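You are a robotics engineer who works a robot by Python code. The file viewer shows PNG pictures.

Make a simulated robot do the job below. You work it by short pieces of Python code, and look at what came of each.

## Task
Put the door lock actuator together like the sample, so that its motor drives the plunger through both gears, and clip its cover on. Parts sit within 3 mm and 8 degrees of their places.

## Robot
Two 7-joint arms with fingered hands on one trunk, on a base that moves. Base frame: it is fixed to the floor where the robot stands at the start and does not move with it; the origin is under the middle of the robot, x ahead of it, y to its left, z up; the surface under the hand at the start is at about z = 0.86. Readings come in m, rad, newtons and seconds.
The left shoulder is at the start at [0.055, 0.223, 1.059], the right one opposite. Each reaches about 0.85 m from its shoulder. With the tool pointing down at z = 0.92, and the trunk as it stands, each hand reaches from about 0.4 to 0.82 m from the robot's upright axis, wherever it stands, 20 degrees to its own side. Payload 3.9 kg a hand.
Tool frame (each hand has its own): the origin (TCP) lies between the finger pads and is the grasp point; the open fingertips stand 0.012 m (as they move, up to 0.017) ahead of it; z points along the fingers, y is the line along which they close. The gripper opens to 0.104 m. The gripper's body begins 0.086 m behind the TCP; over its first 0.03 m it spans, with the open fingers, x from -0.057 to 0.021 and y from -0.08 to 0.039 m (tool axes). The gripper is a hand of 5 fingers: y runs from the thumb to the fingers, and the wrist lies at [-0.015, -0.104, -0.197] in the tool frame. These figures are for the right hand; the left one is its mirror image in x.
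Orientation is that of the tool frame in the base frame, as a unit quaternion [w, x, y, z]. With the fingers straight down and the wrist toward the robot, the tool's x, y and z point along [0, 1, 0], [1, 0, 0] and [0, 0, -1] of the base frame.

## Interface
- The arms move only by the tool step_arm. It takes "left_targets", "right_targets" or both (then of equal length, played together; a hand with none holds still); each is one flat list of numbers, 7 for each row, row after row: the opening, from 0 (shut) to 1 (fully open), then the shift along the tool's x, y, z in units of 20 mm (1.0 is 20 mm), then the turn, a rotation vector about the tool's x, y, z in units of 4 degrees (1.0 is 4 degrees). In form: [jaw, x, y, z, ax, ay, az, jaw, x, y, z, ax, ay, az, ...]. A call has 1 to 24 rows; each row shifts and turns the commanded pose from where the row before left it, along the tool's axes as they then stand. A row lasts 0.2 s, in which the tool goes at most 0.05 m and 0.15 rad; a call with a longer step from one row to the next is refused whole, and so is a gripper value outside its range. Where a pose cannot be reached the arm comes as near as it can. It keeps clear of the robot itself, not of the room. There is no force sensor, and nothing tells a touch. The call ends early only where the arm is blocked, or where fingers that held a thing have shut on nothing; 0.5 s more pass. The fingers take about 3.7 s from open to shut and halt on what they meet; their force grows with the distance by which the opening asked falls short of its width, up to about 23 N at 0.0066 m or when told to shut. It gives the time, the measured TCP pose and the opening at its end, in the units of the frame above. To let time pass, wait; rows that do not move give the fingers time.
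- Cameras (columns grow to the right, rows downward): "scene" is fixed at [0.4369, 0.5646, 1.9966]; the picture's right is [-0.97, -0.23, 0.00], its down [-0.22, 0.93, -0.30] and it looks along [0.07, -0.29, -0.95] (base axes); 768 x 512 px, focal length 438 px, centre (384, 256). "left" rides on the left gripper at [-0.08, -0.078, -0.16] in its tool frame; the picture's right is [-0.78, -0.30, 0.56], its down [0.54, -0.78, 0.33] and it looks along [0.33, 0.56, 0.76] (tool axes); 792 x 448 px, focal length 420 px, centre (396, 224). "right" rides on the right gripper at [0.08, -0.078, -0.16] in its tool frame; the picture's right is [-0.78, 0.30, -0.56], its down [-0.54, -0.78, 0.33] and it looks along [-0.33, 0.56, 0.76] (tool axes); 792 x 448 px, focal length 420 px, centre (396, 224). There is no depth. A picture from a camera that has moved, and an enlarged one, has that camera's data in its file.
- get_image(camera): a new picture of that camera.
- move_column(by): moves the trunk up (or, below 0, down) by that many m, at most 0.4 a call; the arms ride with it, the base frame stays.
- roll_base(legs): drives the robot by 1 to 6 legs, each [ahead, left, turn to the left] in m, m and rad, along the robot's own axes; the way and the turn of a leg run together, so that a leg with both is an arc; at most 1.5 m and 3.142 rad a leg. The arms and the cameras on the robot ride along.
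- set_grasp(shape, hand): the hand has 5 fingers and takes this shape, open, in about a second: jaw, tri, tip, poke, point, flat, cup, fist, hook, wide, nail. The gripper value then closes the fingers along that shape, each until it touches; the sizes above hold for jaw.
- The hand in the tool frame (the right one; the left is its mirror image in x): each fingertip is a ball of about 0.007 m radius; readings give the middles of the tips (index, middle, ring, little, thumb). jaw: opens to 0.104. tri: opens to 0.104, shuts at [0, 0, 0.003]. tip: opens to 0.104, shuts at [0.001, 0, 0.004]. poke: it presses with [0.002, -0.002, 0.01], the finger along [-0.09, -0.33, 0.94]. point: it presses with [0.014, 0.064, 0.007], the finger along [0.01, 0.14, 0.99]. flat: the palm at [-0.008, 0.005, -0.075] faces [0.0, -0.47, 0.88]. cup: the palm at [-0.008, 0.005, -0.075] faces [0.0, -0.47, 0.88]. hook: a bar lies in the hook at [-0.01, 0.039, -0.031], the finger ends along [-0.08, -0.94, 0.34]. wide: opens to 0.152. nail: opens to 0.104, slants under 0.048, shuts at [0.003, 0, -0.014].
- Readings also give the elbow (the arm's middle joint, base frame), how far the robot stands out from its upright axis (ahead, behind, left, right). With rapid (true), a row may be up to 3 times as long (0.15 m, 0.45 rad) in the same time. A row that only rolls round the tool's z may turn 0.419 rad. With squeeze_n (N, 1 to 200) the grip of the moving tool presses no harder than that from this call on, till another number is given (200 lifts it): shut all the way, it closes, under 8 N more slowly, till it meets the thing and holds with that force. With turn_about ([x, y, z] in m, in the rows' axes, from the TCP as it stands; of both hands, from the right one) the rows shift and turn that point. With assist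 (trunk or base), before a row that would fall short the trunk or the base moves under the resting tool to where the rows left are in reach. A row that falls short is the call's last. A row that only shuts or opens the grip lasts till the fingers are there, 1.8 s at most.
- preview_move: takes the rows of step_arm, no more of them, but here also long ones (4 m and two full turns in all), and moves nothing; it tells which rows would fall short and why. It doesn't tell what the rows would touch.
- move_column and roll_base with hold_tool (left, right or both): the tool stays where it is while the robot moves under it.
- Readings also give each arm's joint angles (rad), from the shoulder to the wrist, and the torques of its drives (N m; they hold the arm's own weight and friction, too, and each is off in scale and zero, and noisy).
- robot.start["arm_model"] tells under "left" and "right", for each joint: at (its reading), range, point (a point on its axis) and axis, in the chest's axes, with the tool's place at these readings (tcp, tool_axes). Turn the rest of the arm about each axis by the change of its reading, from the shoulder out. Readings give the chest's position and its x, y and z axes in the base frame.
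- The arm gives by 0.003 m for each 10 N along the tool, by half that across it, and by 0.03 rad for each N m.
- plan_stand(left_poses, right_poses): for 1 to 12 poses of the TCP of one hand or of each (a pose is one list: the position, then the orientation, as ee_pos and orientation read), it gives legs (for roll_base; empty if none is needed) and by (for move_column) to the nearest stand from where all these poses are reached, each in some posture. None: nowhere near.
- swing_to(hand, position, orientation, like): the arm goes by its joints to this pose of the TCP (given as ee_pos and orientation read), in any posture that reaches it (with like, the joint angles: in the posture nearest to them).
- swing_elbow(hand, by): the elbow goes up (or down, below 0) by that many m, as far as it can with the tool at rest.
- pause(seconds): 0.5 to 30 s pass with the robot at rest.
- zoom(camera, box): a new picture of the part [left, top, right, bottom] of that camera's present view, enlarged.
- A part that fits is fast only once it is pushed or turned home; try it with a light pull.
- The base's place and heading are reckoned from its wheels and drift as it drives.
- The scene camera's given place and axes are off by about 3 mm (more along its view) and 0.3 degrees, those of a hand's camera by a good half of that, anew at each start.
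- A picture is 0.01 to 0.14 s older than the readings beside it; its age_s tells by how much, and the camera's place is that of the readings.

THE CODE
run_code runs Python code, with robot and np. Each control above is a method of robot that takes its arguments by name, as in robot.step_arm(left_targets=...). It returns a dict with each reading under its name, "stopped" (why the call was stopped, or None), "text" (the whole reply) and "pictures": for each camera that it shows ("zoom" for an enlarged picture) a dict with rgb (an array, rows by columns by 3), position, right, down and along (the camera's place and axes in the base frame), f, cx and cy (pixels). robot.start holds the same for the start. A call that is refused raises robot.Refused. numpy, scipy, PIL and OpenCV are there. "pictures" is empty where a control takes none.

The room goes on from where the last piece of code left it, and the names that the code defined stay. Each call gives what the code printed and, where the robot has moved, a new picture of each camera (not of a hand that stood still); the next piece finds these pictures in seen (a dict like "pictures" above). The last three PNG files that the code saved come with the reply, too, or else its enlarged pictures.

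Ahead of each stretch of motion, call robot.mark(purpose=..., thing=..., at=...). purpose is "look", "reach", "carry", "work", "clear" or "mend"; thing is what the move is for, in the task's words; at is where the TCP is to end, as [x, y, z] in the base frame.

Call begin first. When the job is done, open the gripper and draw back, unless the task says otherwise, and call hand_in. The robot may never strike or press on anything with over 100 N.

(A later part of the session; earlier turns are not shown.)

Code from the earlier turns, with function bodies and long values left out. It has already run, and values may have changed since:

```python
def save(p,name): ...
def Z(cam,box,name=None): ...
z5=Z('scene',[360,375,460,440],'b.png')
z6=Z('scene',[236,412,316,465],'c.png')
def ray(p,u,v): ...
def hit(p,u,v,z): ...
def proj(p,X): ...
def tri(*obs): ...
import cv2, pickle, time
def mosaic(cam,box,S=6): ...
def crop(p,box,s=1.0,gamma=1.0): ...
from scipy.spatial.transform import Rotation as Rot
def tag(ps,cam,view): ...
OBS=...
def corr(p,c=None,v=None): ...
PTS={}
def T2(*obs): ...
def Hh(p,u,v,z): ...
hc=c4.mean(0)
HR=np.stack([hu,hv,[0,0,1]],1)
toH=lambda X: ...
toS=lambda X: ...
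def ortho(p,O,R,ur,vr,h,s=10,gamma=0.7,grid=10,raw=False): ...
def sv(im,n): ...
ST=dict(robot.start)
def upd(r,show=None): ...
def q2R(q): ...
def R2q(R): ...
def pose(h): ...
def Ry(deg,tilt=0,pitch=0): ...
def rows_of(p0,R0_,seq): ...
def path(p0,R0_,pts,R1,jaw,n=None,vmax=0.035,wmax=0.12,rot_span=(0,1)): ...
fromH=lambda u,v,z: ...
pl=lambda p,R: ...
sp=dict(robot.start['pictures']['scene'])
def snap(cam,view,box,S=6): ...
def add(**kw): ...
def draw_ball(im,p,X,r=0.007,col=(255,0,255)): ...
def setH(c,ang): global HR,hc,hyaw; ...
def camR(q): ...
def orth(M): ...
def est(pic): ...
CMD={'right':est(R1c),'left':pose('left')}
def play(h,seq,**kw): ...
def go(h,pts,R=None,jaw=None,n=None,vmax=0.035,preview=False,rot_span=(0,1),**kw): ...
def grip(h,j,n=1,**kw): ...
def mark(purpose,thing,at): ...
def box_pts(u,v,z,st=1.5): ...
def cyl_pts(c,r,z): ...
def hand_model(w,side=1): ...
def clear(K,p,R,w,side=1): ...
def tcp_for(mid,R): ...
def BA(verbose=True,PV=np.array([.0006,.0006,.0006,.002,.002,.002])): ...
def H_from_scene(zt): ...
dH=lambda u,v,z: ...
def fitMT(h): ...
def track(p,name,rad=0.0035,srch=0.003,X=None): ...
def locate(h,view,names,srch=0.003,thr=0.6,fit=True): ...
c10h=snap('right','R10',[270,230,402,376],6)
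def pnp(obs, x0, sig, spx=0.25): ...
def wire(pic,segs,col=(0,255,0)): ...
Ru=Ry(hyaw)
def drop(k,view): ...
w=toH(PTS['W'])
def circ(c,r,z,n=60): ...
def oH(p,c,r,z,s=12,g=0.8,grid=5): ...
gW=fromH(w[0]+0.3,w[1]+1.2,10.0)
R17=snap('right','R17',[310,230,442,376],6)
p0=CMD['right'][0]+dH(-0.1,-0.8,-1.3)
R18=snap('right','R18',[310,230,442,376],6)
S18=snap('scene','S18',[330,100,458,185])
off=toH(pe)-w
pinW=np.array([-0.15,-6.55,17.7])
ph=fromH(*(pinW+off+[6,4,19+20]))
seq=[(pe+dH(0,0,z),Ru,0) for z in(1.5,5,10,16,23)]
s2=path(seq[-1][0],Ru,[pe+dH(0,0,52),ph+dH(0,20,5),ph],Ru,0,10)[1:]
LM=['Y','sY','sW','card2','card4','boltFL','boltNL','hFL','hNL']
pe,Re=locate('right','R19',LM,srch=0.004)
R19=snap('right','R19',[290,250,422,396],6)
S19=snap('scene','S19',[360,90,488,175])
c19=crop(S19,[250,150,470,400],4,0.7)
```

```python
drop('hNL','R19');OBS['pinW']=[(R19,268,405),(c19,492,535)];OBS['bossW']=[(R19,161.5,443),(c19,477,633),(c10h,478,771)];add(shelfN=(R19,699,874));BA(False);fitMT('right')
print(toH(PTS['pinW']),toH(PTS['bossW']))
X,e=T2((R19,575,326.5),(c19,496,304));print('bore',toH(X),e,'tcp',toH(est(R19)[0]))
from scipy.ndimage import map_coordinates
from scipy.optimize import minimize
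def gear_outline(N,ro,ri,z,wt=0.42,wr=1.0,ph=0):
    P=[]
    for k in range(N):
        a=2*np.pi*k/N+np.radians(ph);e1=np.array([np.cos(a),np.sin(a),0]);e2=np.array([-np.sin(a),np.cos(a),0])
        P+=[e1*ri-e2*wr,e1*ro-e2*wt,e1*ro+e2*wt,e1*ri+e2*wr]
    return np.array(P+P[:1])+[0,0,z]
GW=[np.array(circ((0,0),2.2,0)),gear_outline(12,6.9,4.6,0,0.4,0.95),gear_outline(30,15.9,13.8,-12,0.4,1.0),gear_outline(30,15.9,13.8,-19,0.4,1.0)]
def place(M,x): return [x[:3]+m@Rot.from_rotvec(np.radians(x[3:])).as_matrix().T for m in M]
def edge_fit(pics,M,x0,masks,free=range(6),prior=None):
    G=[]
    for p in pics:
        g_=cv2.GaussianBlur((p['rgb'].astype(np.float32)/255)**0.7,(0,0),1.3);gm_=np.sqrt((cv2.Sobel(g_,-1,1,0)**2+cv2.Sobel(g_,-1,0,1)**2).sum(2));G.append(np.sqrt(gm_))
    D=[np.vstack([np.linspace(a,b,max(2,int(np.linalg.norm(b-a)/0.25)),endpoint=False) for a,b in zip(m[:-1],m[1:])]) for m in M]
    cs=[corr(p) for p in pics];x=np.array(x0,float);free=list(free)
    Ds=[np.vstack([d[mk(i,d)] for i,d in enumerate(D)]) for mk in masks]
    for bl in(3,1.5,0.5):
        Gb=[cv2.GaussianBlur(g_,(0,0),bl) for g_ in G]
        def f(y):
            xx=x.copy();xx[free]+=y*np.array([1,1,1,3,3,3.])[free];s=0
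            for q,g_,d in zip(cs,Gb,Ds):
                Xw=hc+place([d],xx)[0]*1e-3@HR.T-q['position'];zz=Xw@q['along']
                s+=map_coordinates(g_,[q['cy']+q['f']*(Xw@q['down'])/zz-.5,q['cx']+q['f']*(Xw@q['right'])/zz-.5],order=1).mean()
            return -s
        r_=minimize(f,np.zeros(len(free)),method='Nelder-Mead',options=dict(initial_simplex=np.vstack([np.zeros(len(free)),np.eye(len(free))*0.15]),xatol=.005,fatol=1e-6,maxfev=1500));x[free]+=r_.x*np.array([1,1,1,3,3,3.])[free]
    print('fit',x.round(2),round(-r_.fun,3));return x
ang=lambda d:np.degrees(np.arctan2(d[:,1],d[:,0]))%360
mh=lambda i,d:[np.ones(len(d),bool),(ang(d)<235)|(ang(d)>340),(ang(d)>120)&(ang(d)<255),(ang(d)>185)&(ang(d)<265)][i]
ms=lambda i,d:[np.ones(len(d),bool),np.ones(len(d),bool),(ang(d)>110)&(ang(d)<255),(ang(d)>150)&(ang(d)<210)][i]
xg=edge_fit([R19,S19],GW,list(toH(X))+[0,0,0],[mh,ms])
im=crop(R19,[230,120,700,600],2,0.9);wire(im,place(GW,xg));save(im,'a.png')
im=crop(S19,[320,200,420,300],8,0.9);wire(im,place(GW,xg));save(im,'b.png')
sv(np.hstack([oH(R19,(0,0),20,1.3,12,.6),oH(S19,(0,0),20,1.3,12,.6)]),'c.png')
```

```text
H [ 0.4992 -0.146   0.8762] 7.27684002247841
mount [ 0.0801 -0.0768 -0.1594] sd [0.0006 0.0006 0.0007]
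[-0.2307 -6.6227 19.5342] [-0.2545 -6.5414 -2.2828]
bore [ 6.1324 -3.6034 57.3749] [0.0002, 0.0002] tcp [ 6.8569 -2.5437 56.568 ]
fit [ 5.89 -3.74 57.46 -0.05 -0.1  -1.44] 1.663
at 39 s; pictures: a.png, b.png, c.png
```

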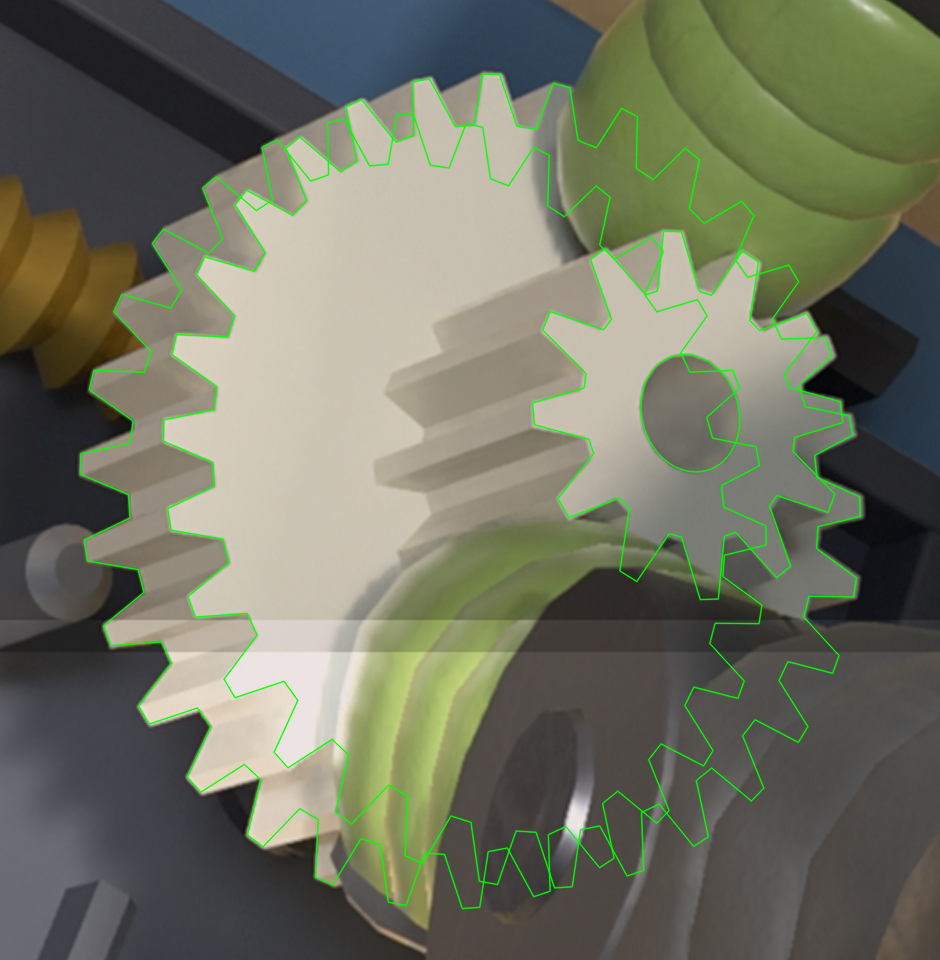

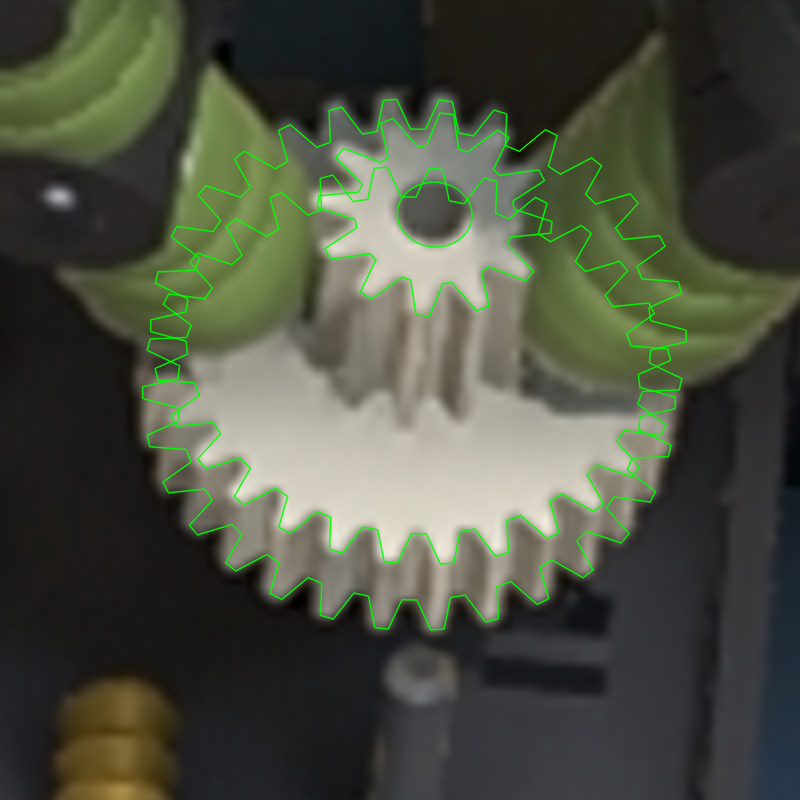

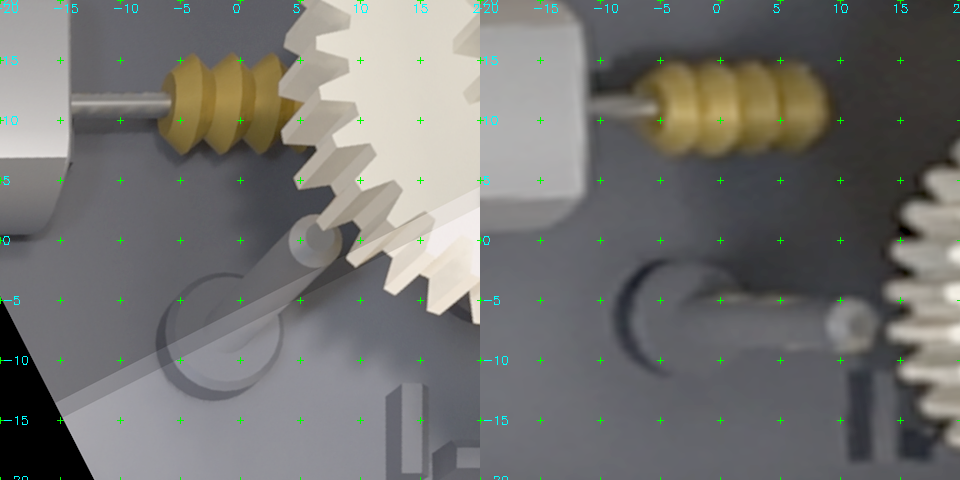

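```python
def part_move(h,x,tgt,pe):
    # x, tgt: part pose in H (mm, rotvec deg); returns the commanded pose that brings the part there
    dR=HR@Rot.from_rotvec(np.radians(tgt[3:])).as_matrix()@Rot.from_rotvec(np.radians(x[3:])).as_matrix().T@HR.T
    pn=fromH(*tgt[:3])+dR@(pe-fromH(*x[:3]));return CMD[h][0]+pn-pe,dR@CMD[h][1]
pinW=np.array([-0.24,-6.58,19.5]);pe,Re=est(R19)
p1,R1_=part_move('right',xg,np.array([pinW[0],pinW[1],40.3,0,0,3]),pe)
go('right',[p1+dH(0,0,9),p1],R1_,n=6)
LM=['Y','sY','sW','card2','card4','boltFL','boltNL','hFL']
def held(x,pic0,pic1):
    p0,R0_=est(pic0);p1,R1_=est(pic1);dR=R1_@R0_.T
    return np.r_[toH(p1+dR@(fromH(*x[:3])-p0)),np.degrees(Rot.from_matrix(HR.T@dR@HR@Rot.from_rotvec(np.radians(x[3:])).as_matrix()).as_rotvec())]
def look_gear(view,M,x,pic0,masks):
    pe,Re=locate('right',view,LM,srch=0.004)
    a=snap('right',view,[310,250,442,396],6);b=snap('scene','S'+view,[360,90,488,175])
    x0=held(x,pic0,a);print('pred',x0.round(2));x1=edge_fit([a,b],M,x0,masks)
    save(crop(a,[0,50,700,700],1.3,0.7),'a.png');save(crop(b,[260,200,470,400],4,0.7),'b.png')
    return x1,a,b,pe
xg2,R20,S20,pe=look_gear('R20',GW,xg,R19,[mh,ms])
```

```text
t 40.5 right [ 0.4935 -0.1458  0.9153] yaw 11.61 z-axis [-0.0044  0.001  -1.    ] w 0.0092 
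 tips [[0.001, 0.0129, 0.0038], [-0.0092, -0.0041, -0.0547], [-0.0246, -0.0057, -0.0633], [-0.0359, -0.0061, -0.0676], [-0.0003, -0.0117, 0.0025]] 
 q [1.868, 0.876, -1.545, 2.112, -1.99, 1.319, -2.046] tau [11.26, -0.78, 6.6, -1.91, -0.59, -0.73, 0.0]
 reading-aim mm [-1.4  1.1  0. ] deg [-0.05  0.28 -0.08]
[('Y', 0.99, (0.83, 0.58)), ('sY', 0.95, (0.08, 0.83)), ('sW', 0.93, (0.08, 0.75)), ('card2', 0.99, (-0.33, 1.08)), ('card4', 0.93, (0.5, 0.58)), ('boltFL', 0.9, (0.67, 0.67)), ('boltNL', 0.92, (0.92, 0.75)), ('hFL', 0.77, (0.75, 0.5))]
H [ 0.4994 -0.1459  0.8762] 7.289947330663949
mount [ 0.08   -0.0766 -0.1594] sd [0.0006 0.0006 0.0007]
est [ 0.4939 -0.1469  0.9156] H [ 0.2839 -5.581  39.4484] est-aim [-1.   0.1  0.4] est-reading [ 0.4 -1.1  0.3] rot [-0.01  0.19 -0.28]
tips H [array([-1.6,  7.2, 35.6]), array([  1.4, -17.2,  37. ])]
pred [-0.58 -6.68 40.38 -0.19  0.05  2.59]
fit [-0.69 -6.8  40.58 -0.04 -0.04  2.61] 1.691
at 41 s; pictures: scene, right, a.png, b.png
```

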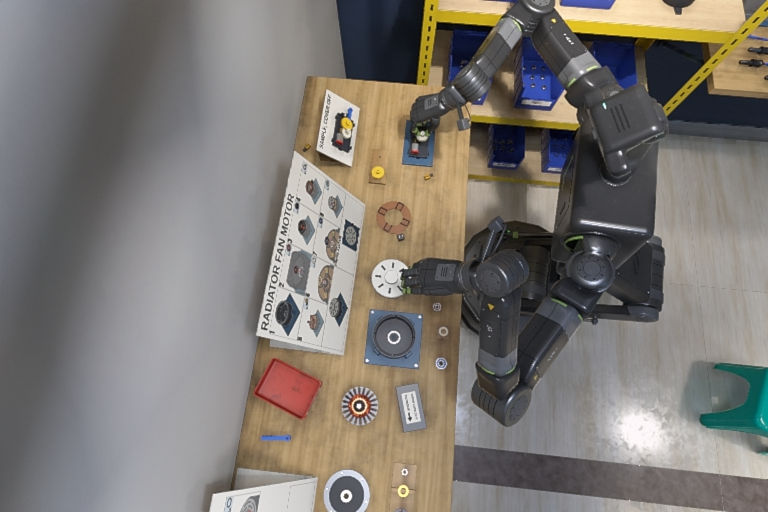

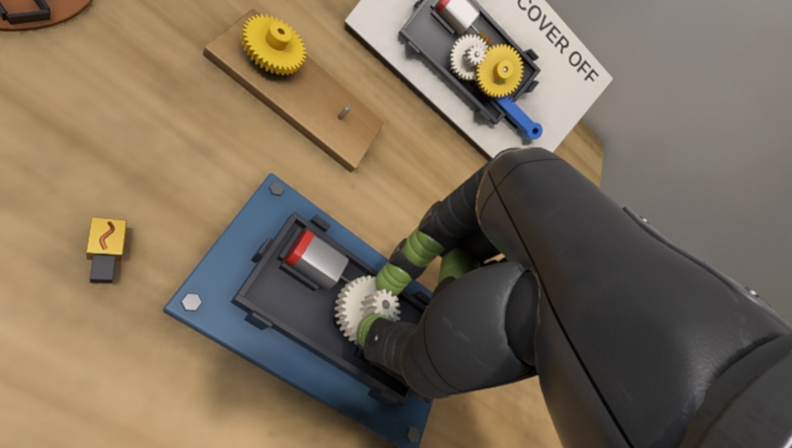

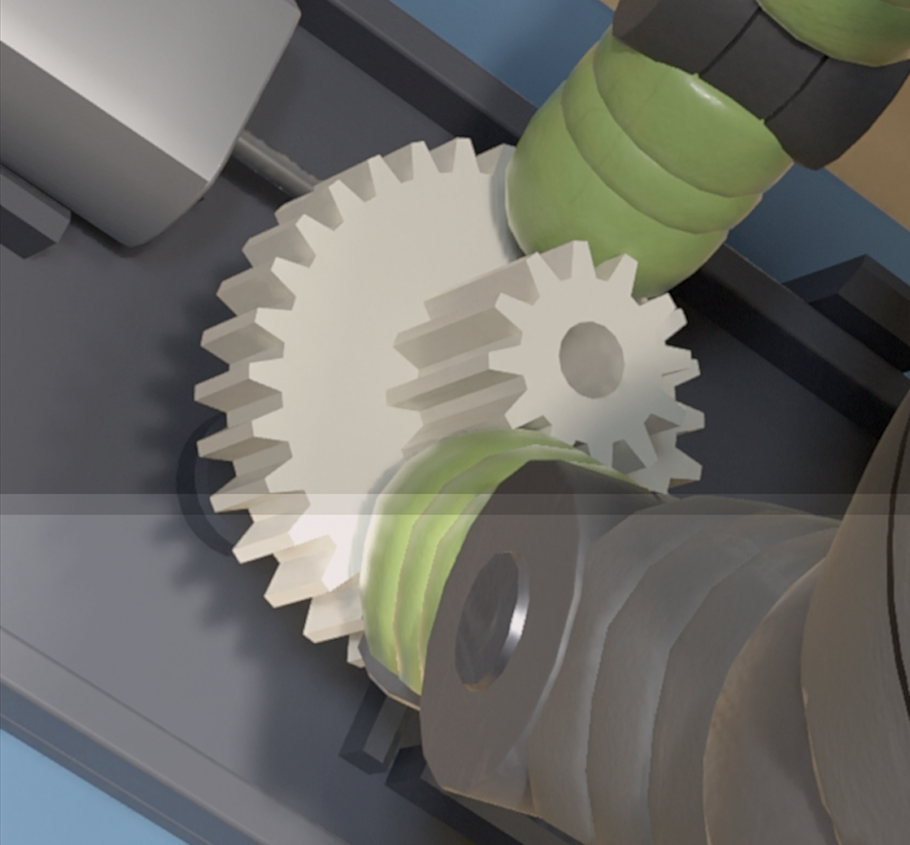

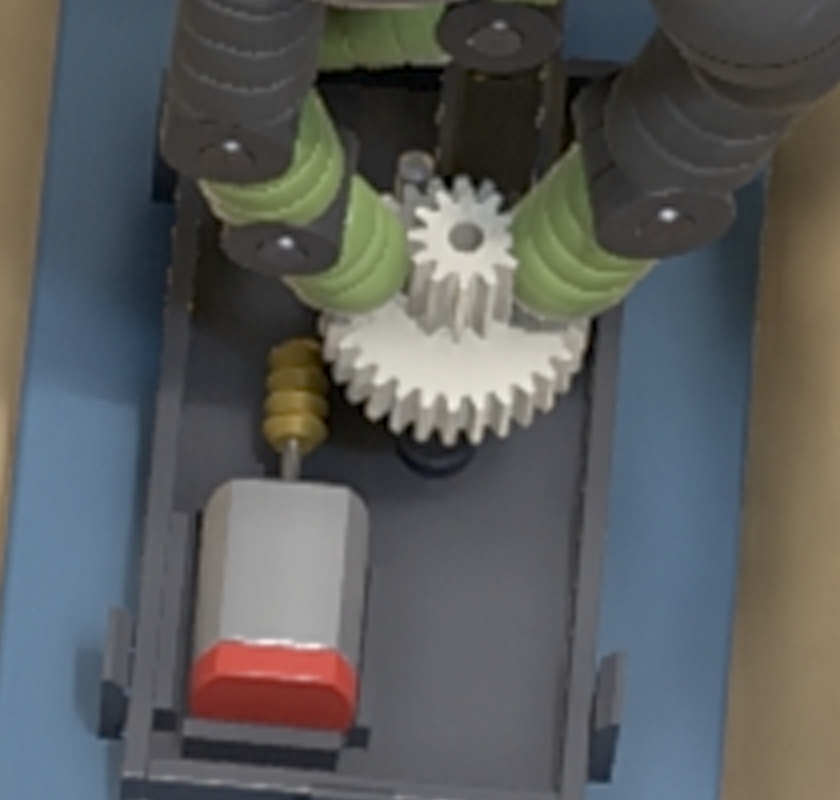

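```python
print(toH(PTS['pinW']))
p1,R1_=part_move('right',xg2,np.array([pinW[0]+.1,pinW[1],26,0,0,3]),pe)
play('right',[(p1+dH(0,0,z),R1_,0) for z in(13.8,12.5,11,9,6,2.5,0)])
xg3,R21,S21,pe=look_gear('R21',GW,xg2,R20,[mh,ms])
```

```text
[-0.2492 -6.6234 19.5427]
t 42.3 right [ 0.4953 -0.1474  0.9   ] yaw 12.02 z-axis [ 0.0041  0.0019 -1.    ] w 0.0092 
 tips [[0.001, 0.0129, 0.0038], [-0.0092, -0.0041, -0.0547], [-0.0246, -0.0057, -0.0633], [-0.0359, -0.0061, -0.0676], [0.0001, -0.0132, 0.0027]] 
 q [1.836, 0.885, -1.559, 2.122, -2.032, 1.292, -2.04] tau [10.92, -0.04, 5.89, -1.87, -0.68, -0.66, -0.02]
 reading-aim mm [ 0.2  0.  -0.7] deg [-0.05 -0.17 -0.05]
[('Y', 0.99, (-0.5, 1.42)), ('sY', 0.94, (-0.17, 1.42)), ('sW', 0.91, (-0.08, 1.42)), ('card2', 0.99, (0.08, 1.42)), ('boltFL', 0.89, (-0.67, 1.42)), ('boltNL', 0.92, (-0.58, 1.33)), ('hFL', 0.76, (-0.58, 1.25))]
H [ 0.4991 -0.1458  0.8764] 7.247986601154977
mount [ 0.0801 -0.0769 -0.1597] sd [0.0006 0.0006 0.0008]
est [ 0.4941 -0.1474  0.901 ] H [ 0.977  -5.187  24.5247] est-aim [-1.1  0.1  0.3] est-reading [-1.2  0.   1. ] rot [-0.04  0.01 -0.12]
tips H [array([-1.1,  7.6, 20.7]), array([  2. , -18.3,  21.8])]
pred [ 0.01 -6.66 25.95  0.16 -0.07  3.15]
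fit [ 0.07 -6.76 25.91  0.14  0.19  3.12] 1.71
at 42 s; pictures: scene, right, a.png, b.png
```

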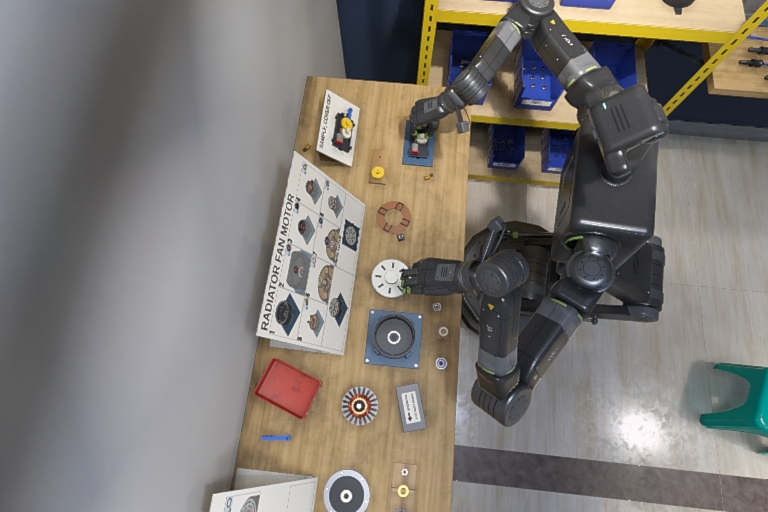

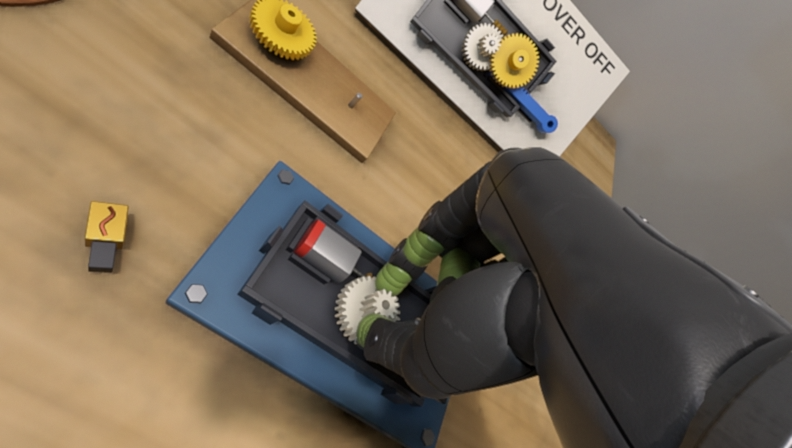

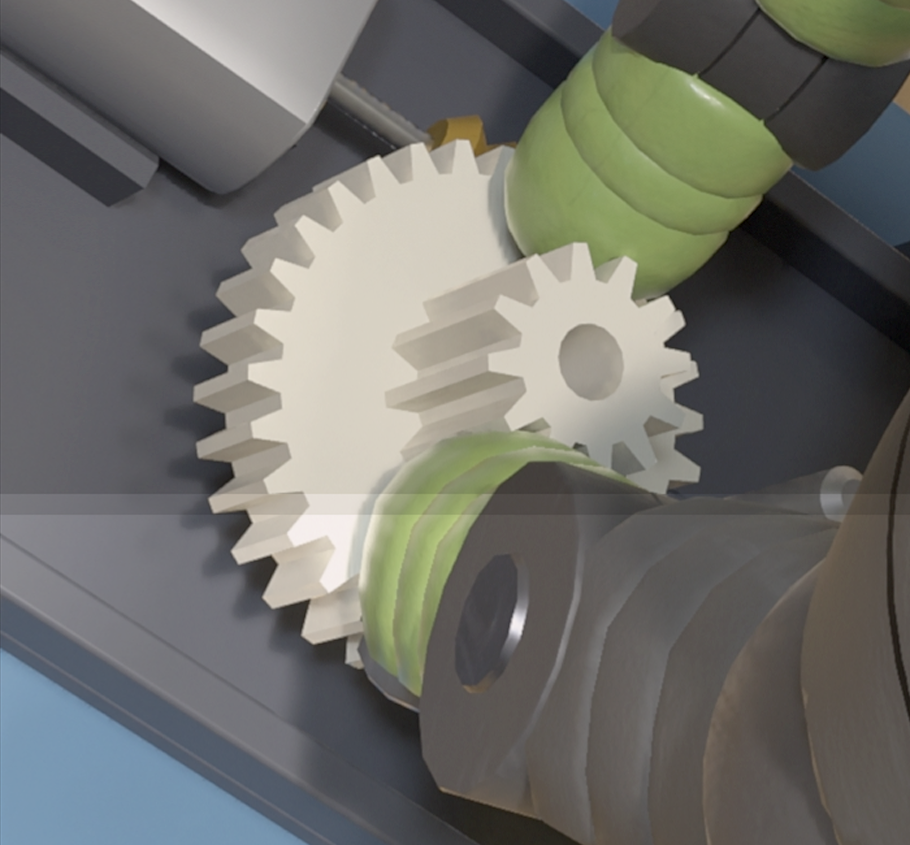

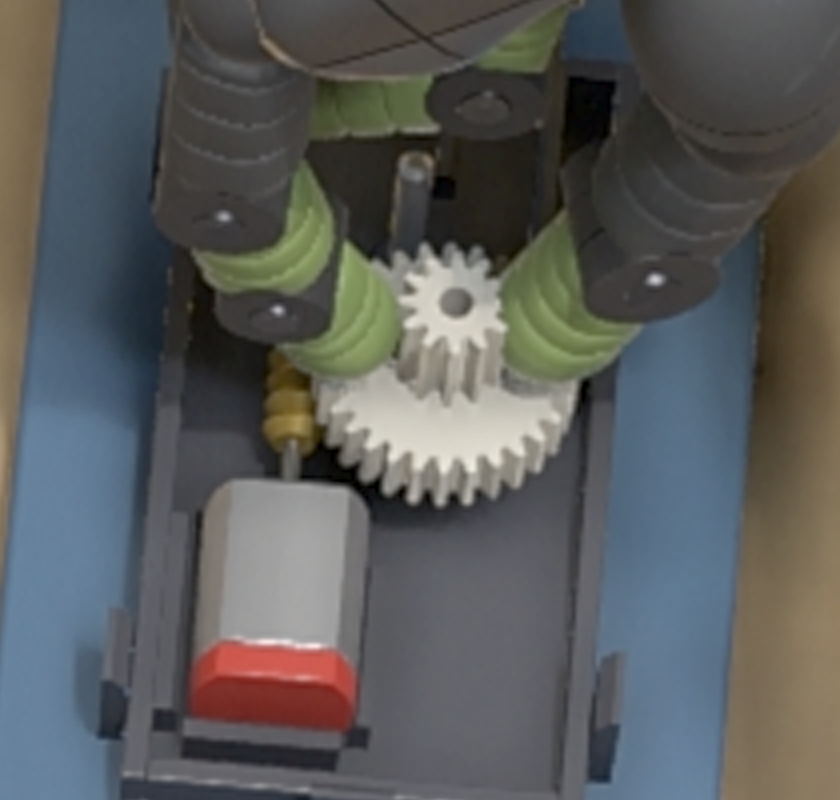

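```python
p1,R1_=CMD['right'];p1=p1+dH(-0.2,0.1,0)
mark('work','white gear',p1+dH(0,0,-10.3))
play('right',[(p1+dH(0,0,-z),R1_,0) for z in(1.5,3.5,5.5,7.5,9.3,10.3)])
xg4,R22,S22,pe=look_gear('R22',GW,xg3,R21,[mh,ms])
```

```text
t 44.0 right [ 0.4947 -0.1466  0.8929] yaw 12.02 z-axis [ 0.0053  0.0034 -1.    ] w 0.01 
 tips [[0.0007, 0.012, 0.0036], [-0.0092, -0.0027, -0.0552], [-0.0252, -0.0054, -0.0636], [-0.0359, -0.0061, -0.0676], [0.0001, -0.0132, 0.0027]] 
 q [1.817, 0.885, -1.567, 2.124, -2.056, 1.279, -2.033] tau [10.16, -0.58, 5.28, -1.49, -0.4, -0.25, -0.02]
 reading-aim mm [-0.5  0.6  2.5] deg [ 0.04 -0.24 -0.05]
[('sY', 0.93, (0.42, 0.92)), ('sW', 0.89, (0.58, 0.92)), ('card2', 0.99, (0.5, 1.17)), ('boltFL', 0.9, (0.58, 0.58)), ('boltNL', 0.94, (0.58, 0.42)), ('hFL', 0.99, (0.58, 0.5))]
H [ 0.4992 -0.1457  0.8765] 7.246038895243132
mount [ 0.08   -0.0768 -0.1597] sd [0.0006 0.0006 0.0008]
est [ 0.4945 -0.147   0.8924] H [ 0.6545 -4.7909 15.9412] est-aim [-0.7  0.2  2. ] est-reading [-0.2 -0.4 -0.5] rot [ 0.08 -0.13 -0.08]
tips H [array([-1. ,  7.1, 12.4]), array([  1.6, -17.9,  13.2])]
pred [-0.24 -6.33 17.35  0.29  0.29  3.16]
fit [-0.39 -6.43 17.94 -0.24  0.32  2.77] 1.688
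at 44 s; pictures: scene, right, a.png, b.png
```

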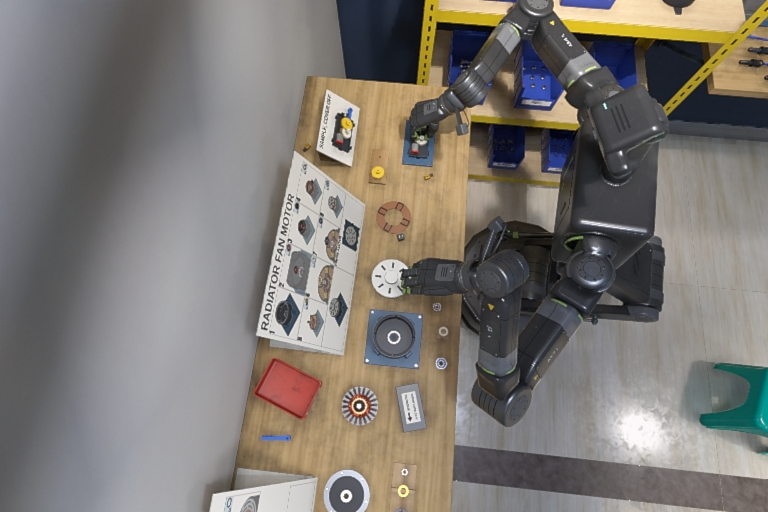

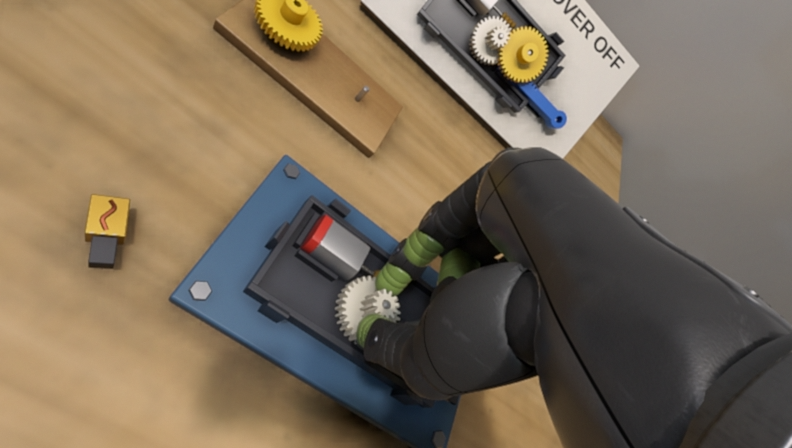

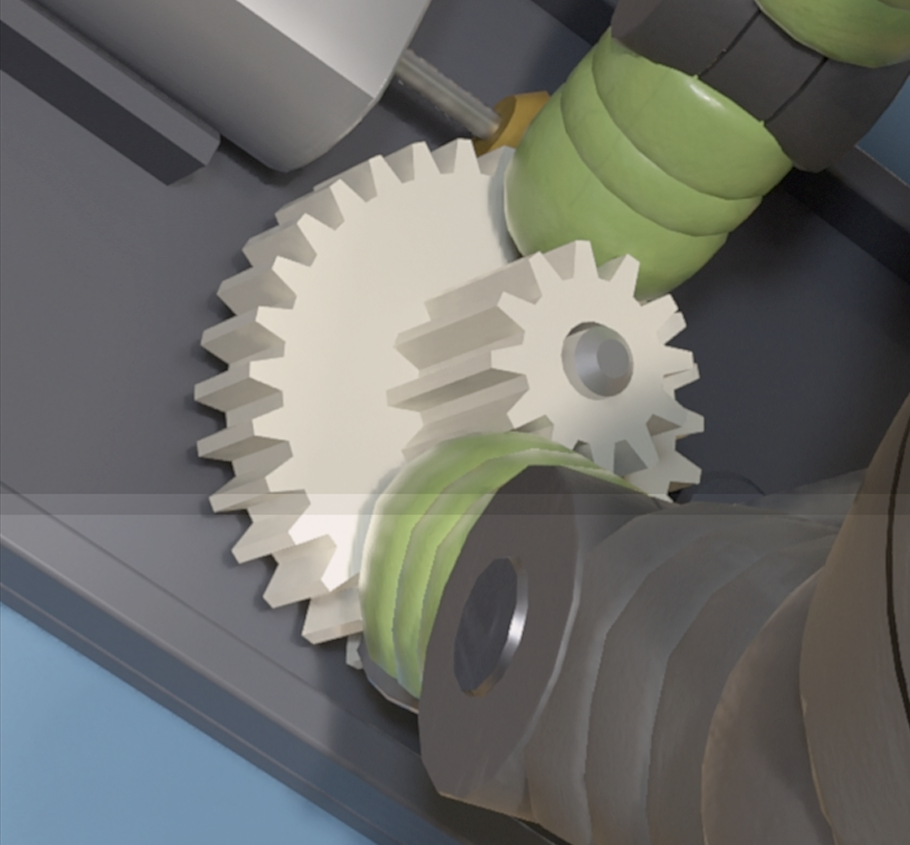

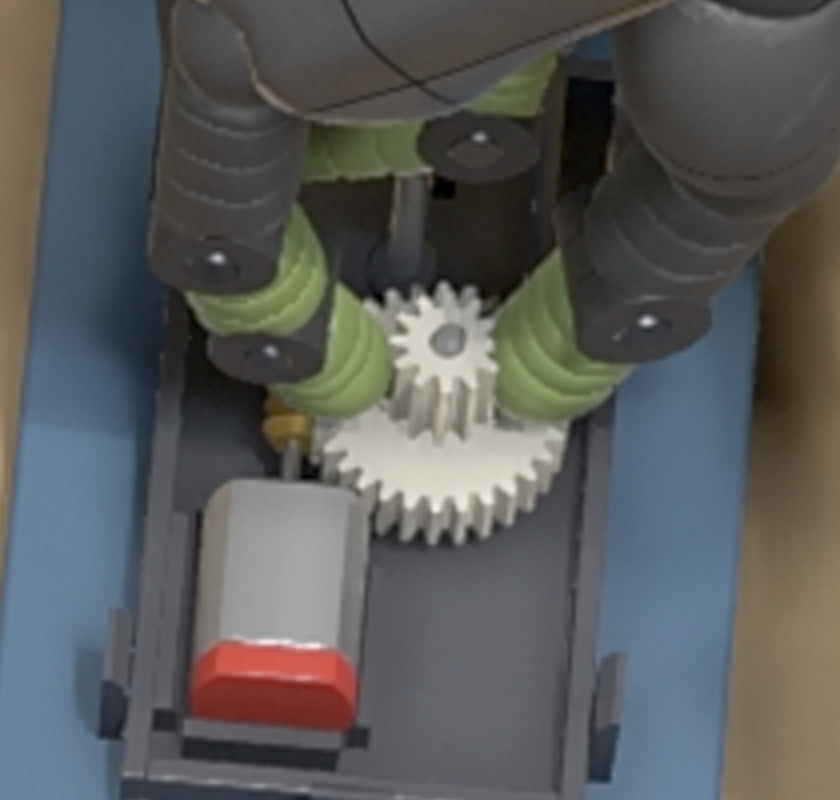

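```python
ztab=PTS['boardBot'][2];print(ztab)
def prev(h,poses,jaw=0.6):
    seq=[(np.array(p,float),R,jaw) for p,R in poses]
    t=robot.preview_move(**{h+'_targets':rows_of(*CMD[h],seq)})['text'];return t.split('\n'+h+' fingertips')[0]
cv_=np.array([Hh(z5,*q,ztab+0.026) for q in [(275,99),(444,68),(512,413),(337,447)]]);print(cv_,np.linalg.norm(cv_-np.roll(cv_,1,0),axis=1))
cc=cv_.mean(0);print(cc,Hh(z6,243,250,ztab+.01),Hh(z6,493,252,ztab+.01))
for y0,y1 in[(-156.5,7.25),(203.5,7.25),(113.5,-82.75),(113.5,277.25),(-66.5,97.25),(23.5,187.25),(23.5,-172.75)]:
    P=[([.38,.45,1.05],Ry(y0/2)),([cc[0],cc[1],0.98],Ry(y0)),([cc[0],cc[1],0.88],Ry(y0)),([cc[0],cc[1],1.0],Ry(y0))]
    for s in(.25,.5,.75,1):P.append((np.r_[cc[:2]*(1-s)+hc[:2]*s,1.0],Ry(y0+(y1-y0)*s)))
    P.append((hc+[0,0,.02],Ry(y1)))
    try: print(y0,y1,prev('left',P))
    except robot.Refused as e: print(y0,y1,e)
print('plunger place',prev('left',[([.45,.1,1.03],Ry(0)),(fromH(62,-11,80),Ry(hyaw)),(fromH(62,-11,5),Ry(hyaw))]))
save(mosaic('scene',[420,130,768,512],2),'a.png')
```

```text
0.8594422496532766
[[0.4141 0.5487 0.8854]
 [0.3634 0.5271 0.8854]
 [0.3217 0.6233 0.8854]
 [0.3726 0.6453 0.8854]] [0.1051 0.055  0.1048 0.0555]
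[0.3679 0.5861 0.8854] [0.7035 0.7367 0.8694] [0.6423 0.7229 0.8694]
-156.5 7.25 left hand would fall short: row 2, 3, 4, 5, 9 (row 2: joint 3, 6 at its end (1 is at the shoulder); short by 0.093 m and 0.82 rad; the last pose is in reach with the trunk moved by -0.15 m; with assist the robot looks for a place from which the rows are in reach)
203.5 7.25 left hand would fall short: row 1, 2, 3, 4, 5, 6, 9 (row 1: joint 1, 6 at its end (1 is at the shoulder); short by 0.035 m and 0.454 rad; the last pose is in reach with the trunk moved by -0.15 m; with assist the robot looks for a place from which the rows are in reach)
113.5 -82.75 left hand would fall short: row 2, 3, 4, 5 (row 2: joint 1, 6 at its end (1 is at the shoulder); short by 0.132 m and 0.855 rad; another posture of the arm reaches the last pose; with assist the robot looks for a place from which the rows are in reach)
113.5 277.25 left hand would fall short: row 2, 3, 4, 5, 6, 7, 8, 9 (row 2: joint 1, 6 at its end (1 is at the shoulder); short by 0.132 m and 0.855 rad; another posture of the arm reaches the last pose; with assist the robot looks for a place from which the rows are in reach)
-66.5 97.25 left hand would fall short: row 8, 9 (row 8: the arm would meet the robot's body; short by 0.082 m and 0.314 rad; no clear posture reaches the last pose from here; it does with the base 0.0 m ahead and -0.1 to the left; it does with the tool turned by [-0.524, -0.07, 0.0] rad about the base axes; with assist the robot looks for a place from which the rows are in reach)
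23.5 187.25 left hand would fall short: row 7, 8, 9 (row 7: joint 3, 7 at its end (1 is at the shoulder); short by 0.045 m and 0.175 rad; no clear posture reaches the last pose from here; it does with the base 0.071 m ahead and -0.071 to the left; it does with the tool turned by [0.07, -0.524, 0.0] rad about the base axes; with assist the robot looks for a place from which the rows are in reach)
23.5 -172.75 left hand would fall short: row 8, 9 (row 8: joint 6 at its end (1 is at the shoulder); short by 0.055 m and 0.262 rad; no clear posture reaches the last pose from here; it does with the base 0.071 m ahead and -0.071 to the left; it does with the tool turned by [0.07, -0.524, 0.0] rad about the base axes; with assist the robot looks for a place from which the rows are in reach)
plunger place left hand would fall short: row 2, 3 (row 2: the arm would meet the other arm; short by 0.081 m and 0.035 rad; the last pose is in reach with the trunk moved by 0.1 m; with assist the robot looks for a place from which the rows are in reach)
at 44 s; pictures: scene, a.png
```

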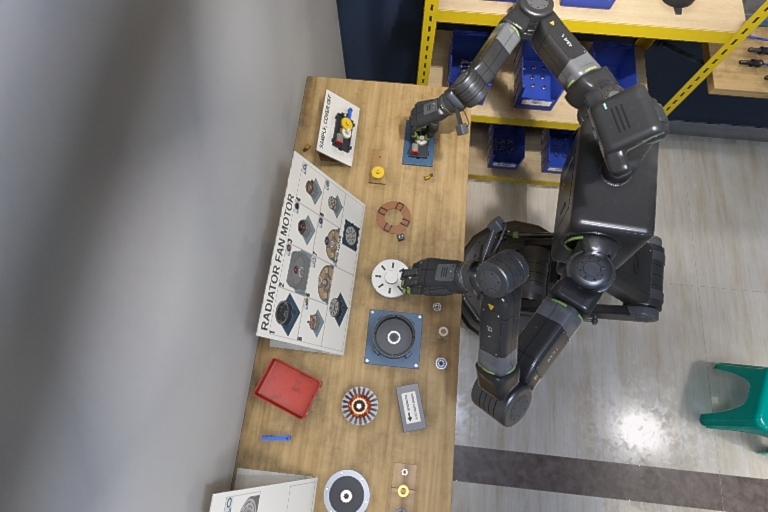

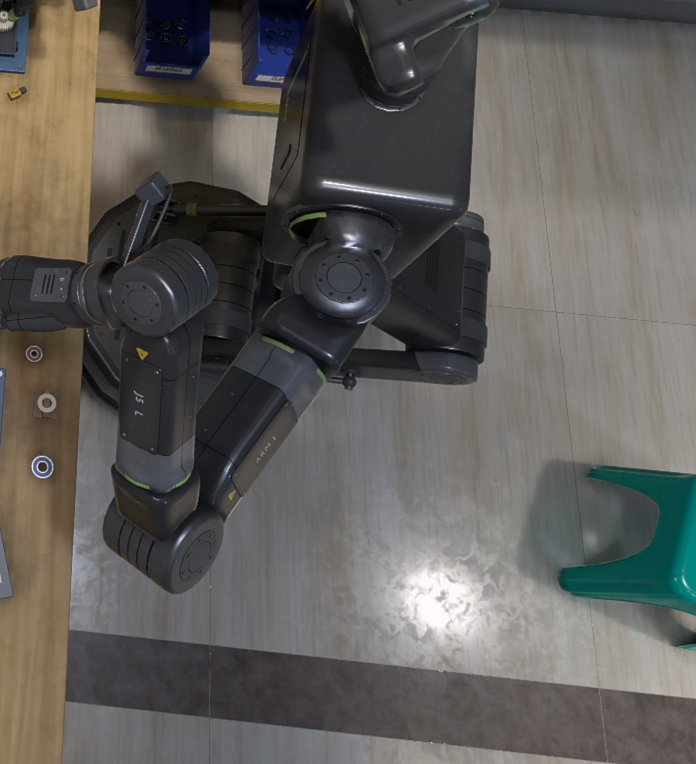

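```python
AM={h:{k:np.array(v) for k,v in m.items()} for h,m in robot.start['arm_model'].items()}
def rodr(a,t):
    K=np.array([[0,-a[2],a[1]],[a[2],0,-a[0]],[-a[1],a[0],0]]);return np.eye(3)+np.sin(t)*K+(1-np.cos(t))*K@K
def fk(h,q):
    m=AM[h];R=np.eye(3);t=np.zeros(3);J=[];A=[]
    for i in range(7):
        a=m['axis'][i]/np.linalg.norm(m['axis'][i]);J.append(R@m['point'][i]+t);A.append(R@a)
        Ri=rodr(a,q[i]-m['at'][i]);t=t+R@(m['point'][i]-Ri@m['point'][i]);R=R@Ri
    return R@m['tcp']+t,R@orth(m['tool_axes'].T),np.array(J),np.array(A)
CH0=(np.array([0.019,0,1.0636]),orth(np.array(robot.start['chest axes']).T))
def chest(b,ch=None):
    ch=ch or CH0;Rz=rodr([0,0,1],np.radians(b[2]));return np.r_[b[:2],0]+Rz@ch[0],Rz@ch[1]
def ik(h,p,R,q0,b=(0,0,0),it=40,ch=None):
    cp,cR_=chest(b,ch);p=cR_.T@(np.array(p)-cp);R=cR_.T@R;q=np.array(q0,float);lo,hi=AM[h]['range'].T;sg=1 if h=='left' else -1
    for k in range(it):
        pp,RR,Jp,A=fk(h,q);e=np.r_[p-pp,0.25*Rot.from_matrix(R@RR.T).as_rotvec()]
        J=np.vstack([np.cross(A,pp-Jp).T,0.25*A.T]);Ji=J.T@np.linalg.inv(J@J.T+2e-4*np.eye(6))
        g=np.maximum(0,lo+.45-q)**2-np.maximum(0,q-hi+.45)**2
        Je=np.zeros((3,7));Je[:,:3]=np.cross(A[:3],Jp[3]-Jp[:3]).T
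        g=g+4*sg*Je[1]*max(0,0.2-sg*Jp[3][1])+4*Je[2]*max(0,-0.03-Jp[3][2])
        dq=Ji@e+(np.eye(7)-Ji@J)@g*(0.8 if k<it-6 else 0);dq*=min(1,0.25/max(abs(dq).max(),1e-9));q=np.clip(q+dq,lo,hi)
    return q,np.linalg.norm(e),np.minimum(q-lo,hi-q),cp+cR_@Jp[3]
def ikpath(h,poses,q0,b,verbose=False,ch=None):
    q=q0;worst=9
    for p,R in poses:
        q,e,m,el=ik(h,p,R,q,b,20,ch);sc_=m.min() if e<0.002 else -e*4;worst=min(worst,sc_)
        if verbose:print(q.round(2),round(e,4),m.argmin()+1,m.min().round(2),el.round(2))
    return round(worst,2),q
qL=np.array(ST['left_joint angles']);qR=np.array(ST['right_joint angles'])
print(chest((0,0,0))[0]+CH0[1]@fk('right',qR)[0],pose('right')[0])
def cover_path(y0,y1):
    P=[([.38,.4,1.05],Ry(y0/3)),([.38,.5,1.03],Ry(y0*2/3)),([cc[0],cc[1],0.98],Ry(y0)),([cc[0],cc[1],0.88],Ry(y0)),([cc[0],cc[1],0.99],Ry(y0))]
    for s in(.2,.4,.6,.8,1):P.append((np.r_[cc[:2]*(1-s)+hc[:2]*s,0.99 if s<1 else .94],Ry(y0+(y1-y0)*s)))
    return P+[(hc+[0,0,.02],Ry(y1))]
t0=time.time()
for y0,y1 in[(-156.5,7.25),(113.5,-82.75),(-66.5,97.25),(23.5,-172.75)]:
    out=[]
    for bx,by in[(0,0),(.06,0),(.06,.06),(0.07,-.07),(0.01,-.08)]:
        for th in(-15,0,15):
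            out.append((ikpath('left',cover_path(y0,y1),qL,(bx,by,th))[0],bx,by,th))
    print(y0,y1,[tuple(float(v) for v in o) for o in sorted(out)[::-1][:6]])
print(time.time()-t0)
```

```text
[ 0.4955 -0.1486  0.8927] [ 0.4947 -0.1466  0.8929]
-156.5 7.25 [(-0.21, 0.06, 0.0, 15.0), (-0.4, 0.0, 0.0, 0.0), (-0.44, 0.07, -0.07, -15.0), (-0.49, 0.06, 0.06, 15.0), (-0.5, 0.0, 0.0, 15.0), (-0.59, 0.07, -0.07, 15.0)]
113.5 -82.75 [(0.09, 0.01, -0.08, -15.0), (0.09, 0.0, 0.0, 15.0), (0.06, 0.01, -0.08, 15.0), (0.04, 0.06, 0.06, 15.0), (0.02, 0.06, 0.0, 15.0), (-0.02, 0.07, -0.07, 15.0)]
-66.5 97.25 [(-0.18, 0.01, -0.08, 0.0), (-0.46, 0.07, -0.07, 15.0), (-0.68, 0.07, -0.07, -15.0), (-0.69, 0.0, 0.0, 0.0), (-0.73, 0.01, -0.08, -15.0), (-0.94, 0.06, 0.0, 15.0)]
23.5 -172.75 [(0.15, 0.07, -0.07, 0.0), (0.15, 0.01, -0.08, -15.0), (0.11, 0.07, -0.07, -15.0), (0.08, 0.0, 0.0, -15.0), (0.05, 0.06, 0.0, -15.0), (0.03, 0.06, 0.0, 0.0)]
5.729408025741577
at 44 s; pictures: none, as the robot has not moved
```

```python
pg=np.array([0.660,0.727,0.871])
def pl_pick(b): return [(np.r_[b[0]+.45,b[1]+.31,1.04],Ry(-25+b[2])),(pg+[-.05,0,.13],Ry(-55)),(pg+[0,0,.06],Ry(-77.3)),(pg,Ry(-77.3))]
out=[]
for by in(.3,.4,.45,.5,.6):
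    for fw in(0.03,0.06,0.09):
        for th in(0,-15):
            b=(round(fw-0.127*by,3),by,th);s_,q=ikpath('left',pl_pick(b),qL,b);out.append((float(s_),b,fw))
print([o for o in out if o[0]>0])
s_,qP=ikpath('left',pl_pick((.03,.5,0)),qL,(.03,.5,0),True)
place_path=[([.5,.1,1.0],Ry(-50)),([.5,-.1,.98],Ry(-20)),(fromH(62,-11,60),Ry(hyaw)),(fromH(62,-11,5),Ry(hyaw))]
yel=[(PTS['Y']+[0,0,.06],Ry(hyaw)),(PTS['Y'],Ry(hyaw)),(fromH(23,0,65),Ry(hyaw)),(fromH(23,0,22),Ry(hyaw))]
for bx,by in[(0,0),(.04,-.03),(.07,0),(0.07,-.07),(0.03,-.08),(.1,-.05)]:
    for th in(-15,-7,0,10):
        b=(bx,by,th);s1,q1=ikpath('left',place_path,qP,b)
        print(b,s1,ikpath('right',yel,qR,b)[0],ikpath('left',[([.45,.1,1.03],Ry(0))]+cover_path(23.5,-172.75)[1:],q1,b)[0])
```

```text
[(0.13, (0.022, 0.3, -15), 0.06), (0.17, (0.052, 0.3, 0), 0.09), (0.16, (0.052, 0.3, -15), 0.09), (0.22, (-0.021, 0.4, -15), 0.03), (0.26, (0.009, 0.4, 0), 0.06), (0.24, (0.009, 0.4, -15), 0.06), (0.27, (0.039, 0.4, 0), 0.09), (0.26, (0.039, 0.4, -15), 0.09), (0.26, (-0.027, 0.45, -15), 0.03), (0.31, (0.003, 0.45, 0), 0.06), (0.28, (0.003, 0.45, -15), 0.06), (0.31, (0.033, 0.45, 0), 0.09), (0.3, (0.033, 0.45, -15), 0.09), (0.3, (-0.034, 0.5, -15), 0.03), (0.31, (-0.004, 0.5, 0), 0.06), (0.31, (-0.004, 0.5, -15), 0.06), (0.31, (0.026, 0.5, 0), 0.09), (0.33, (0.026, 0.5, -15), 0.09), (0.36, (-0.046, 0.6, -15), 0.03), (0.31, (-0.016, 0.6, 0), 0.06), (0.35, (-0.016, 0.6, -15), 0.06), (0.31, (0.014, 0.6, 0), 0.09), (0.35, (0.014, 0.6, -15), 0.09)]
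[ 1.42  1.15 -0.53  1.97  1.54 -1.7   0.29] 0.0 6 0.31 [0.23 1.02 1.03]
[ 1.52  0.71 -0.72  1.41  1.5  -1.63 -0.35] 0.0 6 0.38 [0.34 0.92 1.02]
[ 1.54  0.54 -0.8   0.94  1.58 -1.66 -0.98] 0.0 6 0.35 [0.37 0.88 1.02]
[ 1.42  0.55 -0.81  0.97  1.57 -1.57 -1.03] 0.0 6 0.44 [0.36 0.88 0.99]
(0, 0, -15) 0.22 0.37 0.08
(0, 0, -7) 0.21 0.51 -0.19
(0, 0, 0) 0.06 0.41 -0.44
(0, 0, 10) -0.39 0.26 -0.61
(0.04, -0.03, -15) 0.23 0.36 0.1
(0.04, -0.03, -7) 0.25 0.38 0.14
(0.04, -0.03, 0) 0.16 0.27 0.05
(0.04, -0.03, 10) -0.08 0.13 -0.69
(0.07, 0, -15) 0.22 0.37 0.02
(0.07, 0, -7) 0.19 0.25 0.14
(0.07, 0, 0) 0.06 0.15 0.07
(0.07, 0, 10) -0.29 0.02 -0.59
(0.07, -0.07, -15) 0.22 0.28 0.01
(0.07, -0.07, -7) 0.25 0.31 0.08
(0.07, -0.07, 0) 0.26 0.21 0.16
(0.07, -0.07, 10) 0.1 0.07 0.03
(0.03, -0.08, -15) 0.23 0.2 0.11
(0.03, -0.08, -7) 0.23 0.38 0.16
(0.03, -0.08, 0) 0.25 0.36 0.1
(0.03, -0.08, 10) 0.12 0.21 -0.36
(0.1, -0.05, -15) 0.14 0.3 -0.08
(0.1, -0.05, -7) 0.22 0.18 0.02
(0.1, -0.05, 0) 0.19 0.08 0.09
(0.1, -0.05, 10) 0.02 -0.09 0.05
at 44 s; pictures: none, as the robot has not moved
```

```python
print(ST['right_elbow'],ST['stands out'])
sh=mosaic('scene',[400,0,768,200],3);tag([sh],'scene','S');save(crop(sh,[0,0,1104,600],1.2,0.8),'a.png')
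save(crop(sp,[400,0,768,200],3,0.8),'b.png')
for z in(0.05,0.1,0.15,0.2):print(z,Hh(sp,472,178,z),Hh(sp,558,184,z),toH(Hh(sp,472,178,z))[0])
for z in(0.5,0.55,0.6,0.65):print(z,Hh(sp,472,116,z),toH(Hh(sp,472,116,z))[0])
for z in(0.95,1,1.05,1.1):print(z,Hh(sp,600,29,z),Hh(sp,730,37,z),toH(Hh(sp,600,29,z))[0])
print(toH(ST['right_elbow']))
```

```text
[0.2764, -0.4647, 1.0775] [0.54, 0.422, 0.597, 0.526]
0.05 [ 0.2476 -0.5199  0.05  ] [-0.1706 -0.5835  0.05  ] 339.43007334931343
0.1 [ 0.2525 -0.4921  0.1   ] [-0.1551 -0.5541  0.1   ] 312.46496462602806
0.15 [ 0.2573 -0.4643  0.15  ] [-0.1395 -0.5247  0.15  ] 285.4998559027425
0.2 [ 0.2621 -0.4365  0.2   ] [-0.124  -0.4953  0.2   ] 258.5347471794571
0.5 [ 0.3378 -0.5415  0.5   ] 372.2510916416468
0.55 [ 0.3411 -0.5047  0.55  ] 336.15078293369936
0.6 [ 0.3444 -0.4679  0.6   ] 300.0504742257522
0.65 [ 0.3476 -0.4311  0.65  ] 263.95016551780515
0.95 [ 0.0435 -0.5988  0.95  ] [-0.3374 -0.6564  0.95  ] 391.9581900368543
1 [ 0.0621 -0.5436  1.    ] [-0.3008 -0.5985  1.    ] 339.5710742854447
1.05 [ 0.0807 -0.4884  1.05  ] [-0.2642 -0.5406  1.05  ] 287.18395853403524
1.1 [ 0.0993 -0.4333  1.1   ] [-0.2276 -0.4827  1.1   ] 234.7968427826256
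[ 288.3156 -261.2235  201.0164]
at 44 s; pictures: a.png, b.png
```

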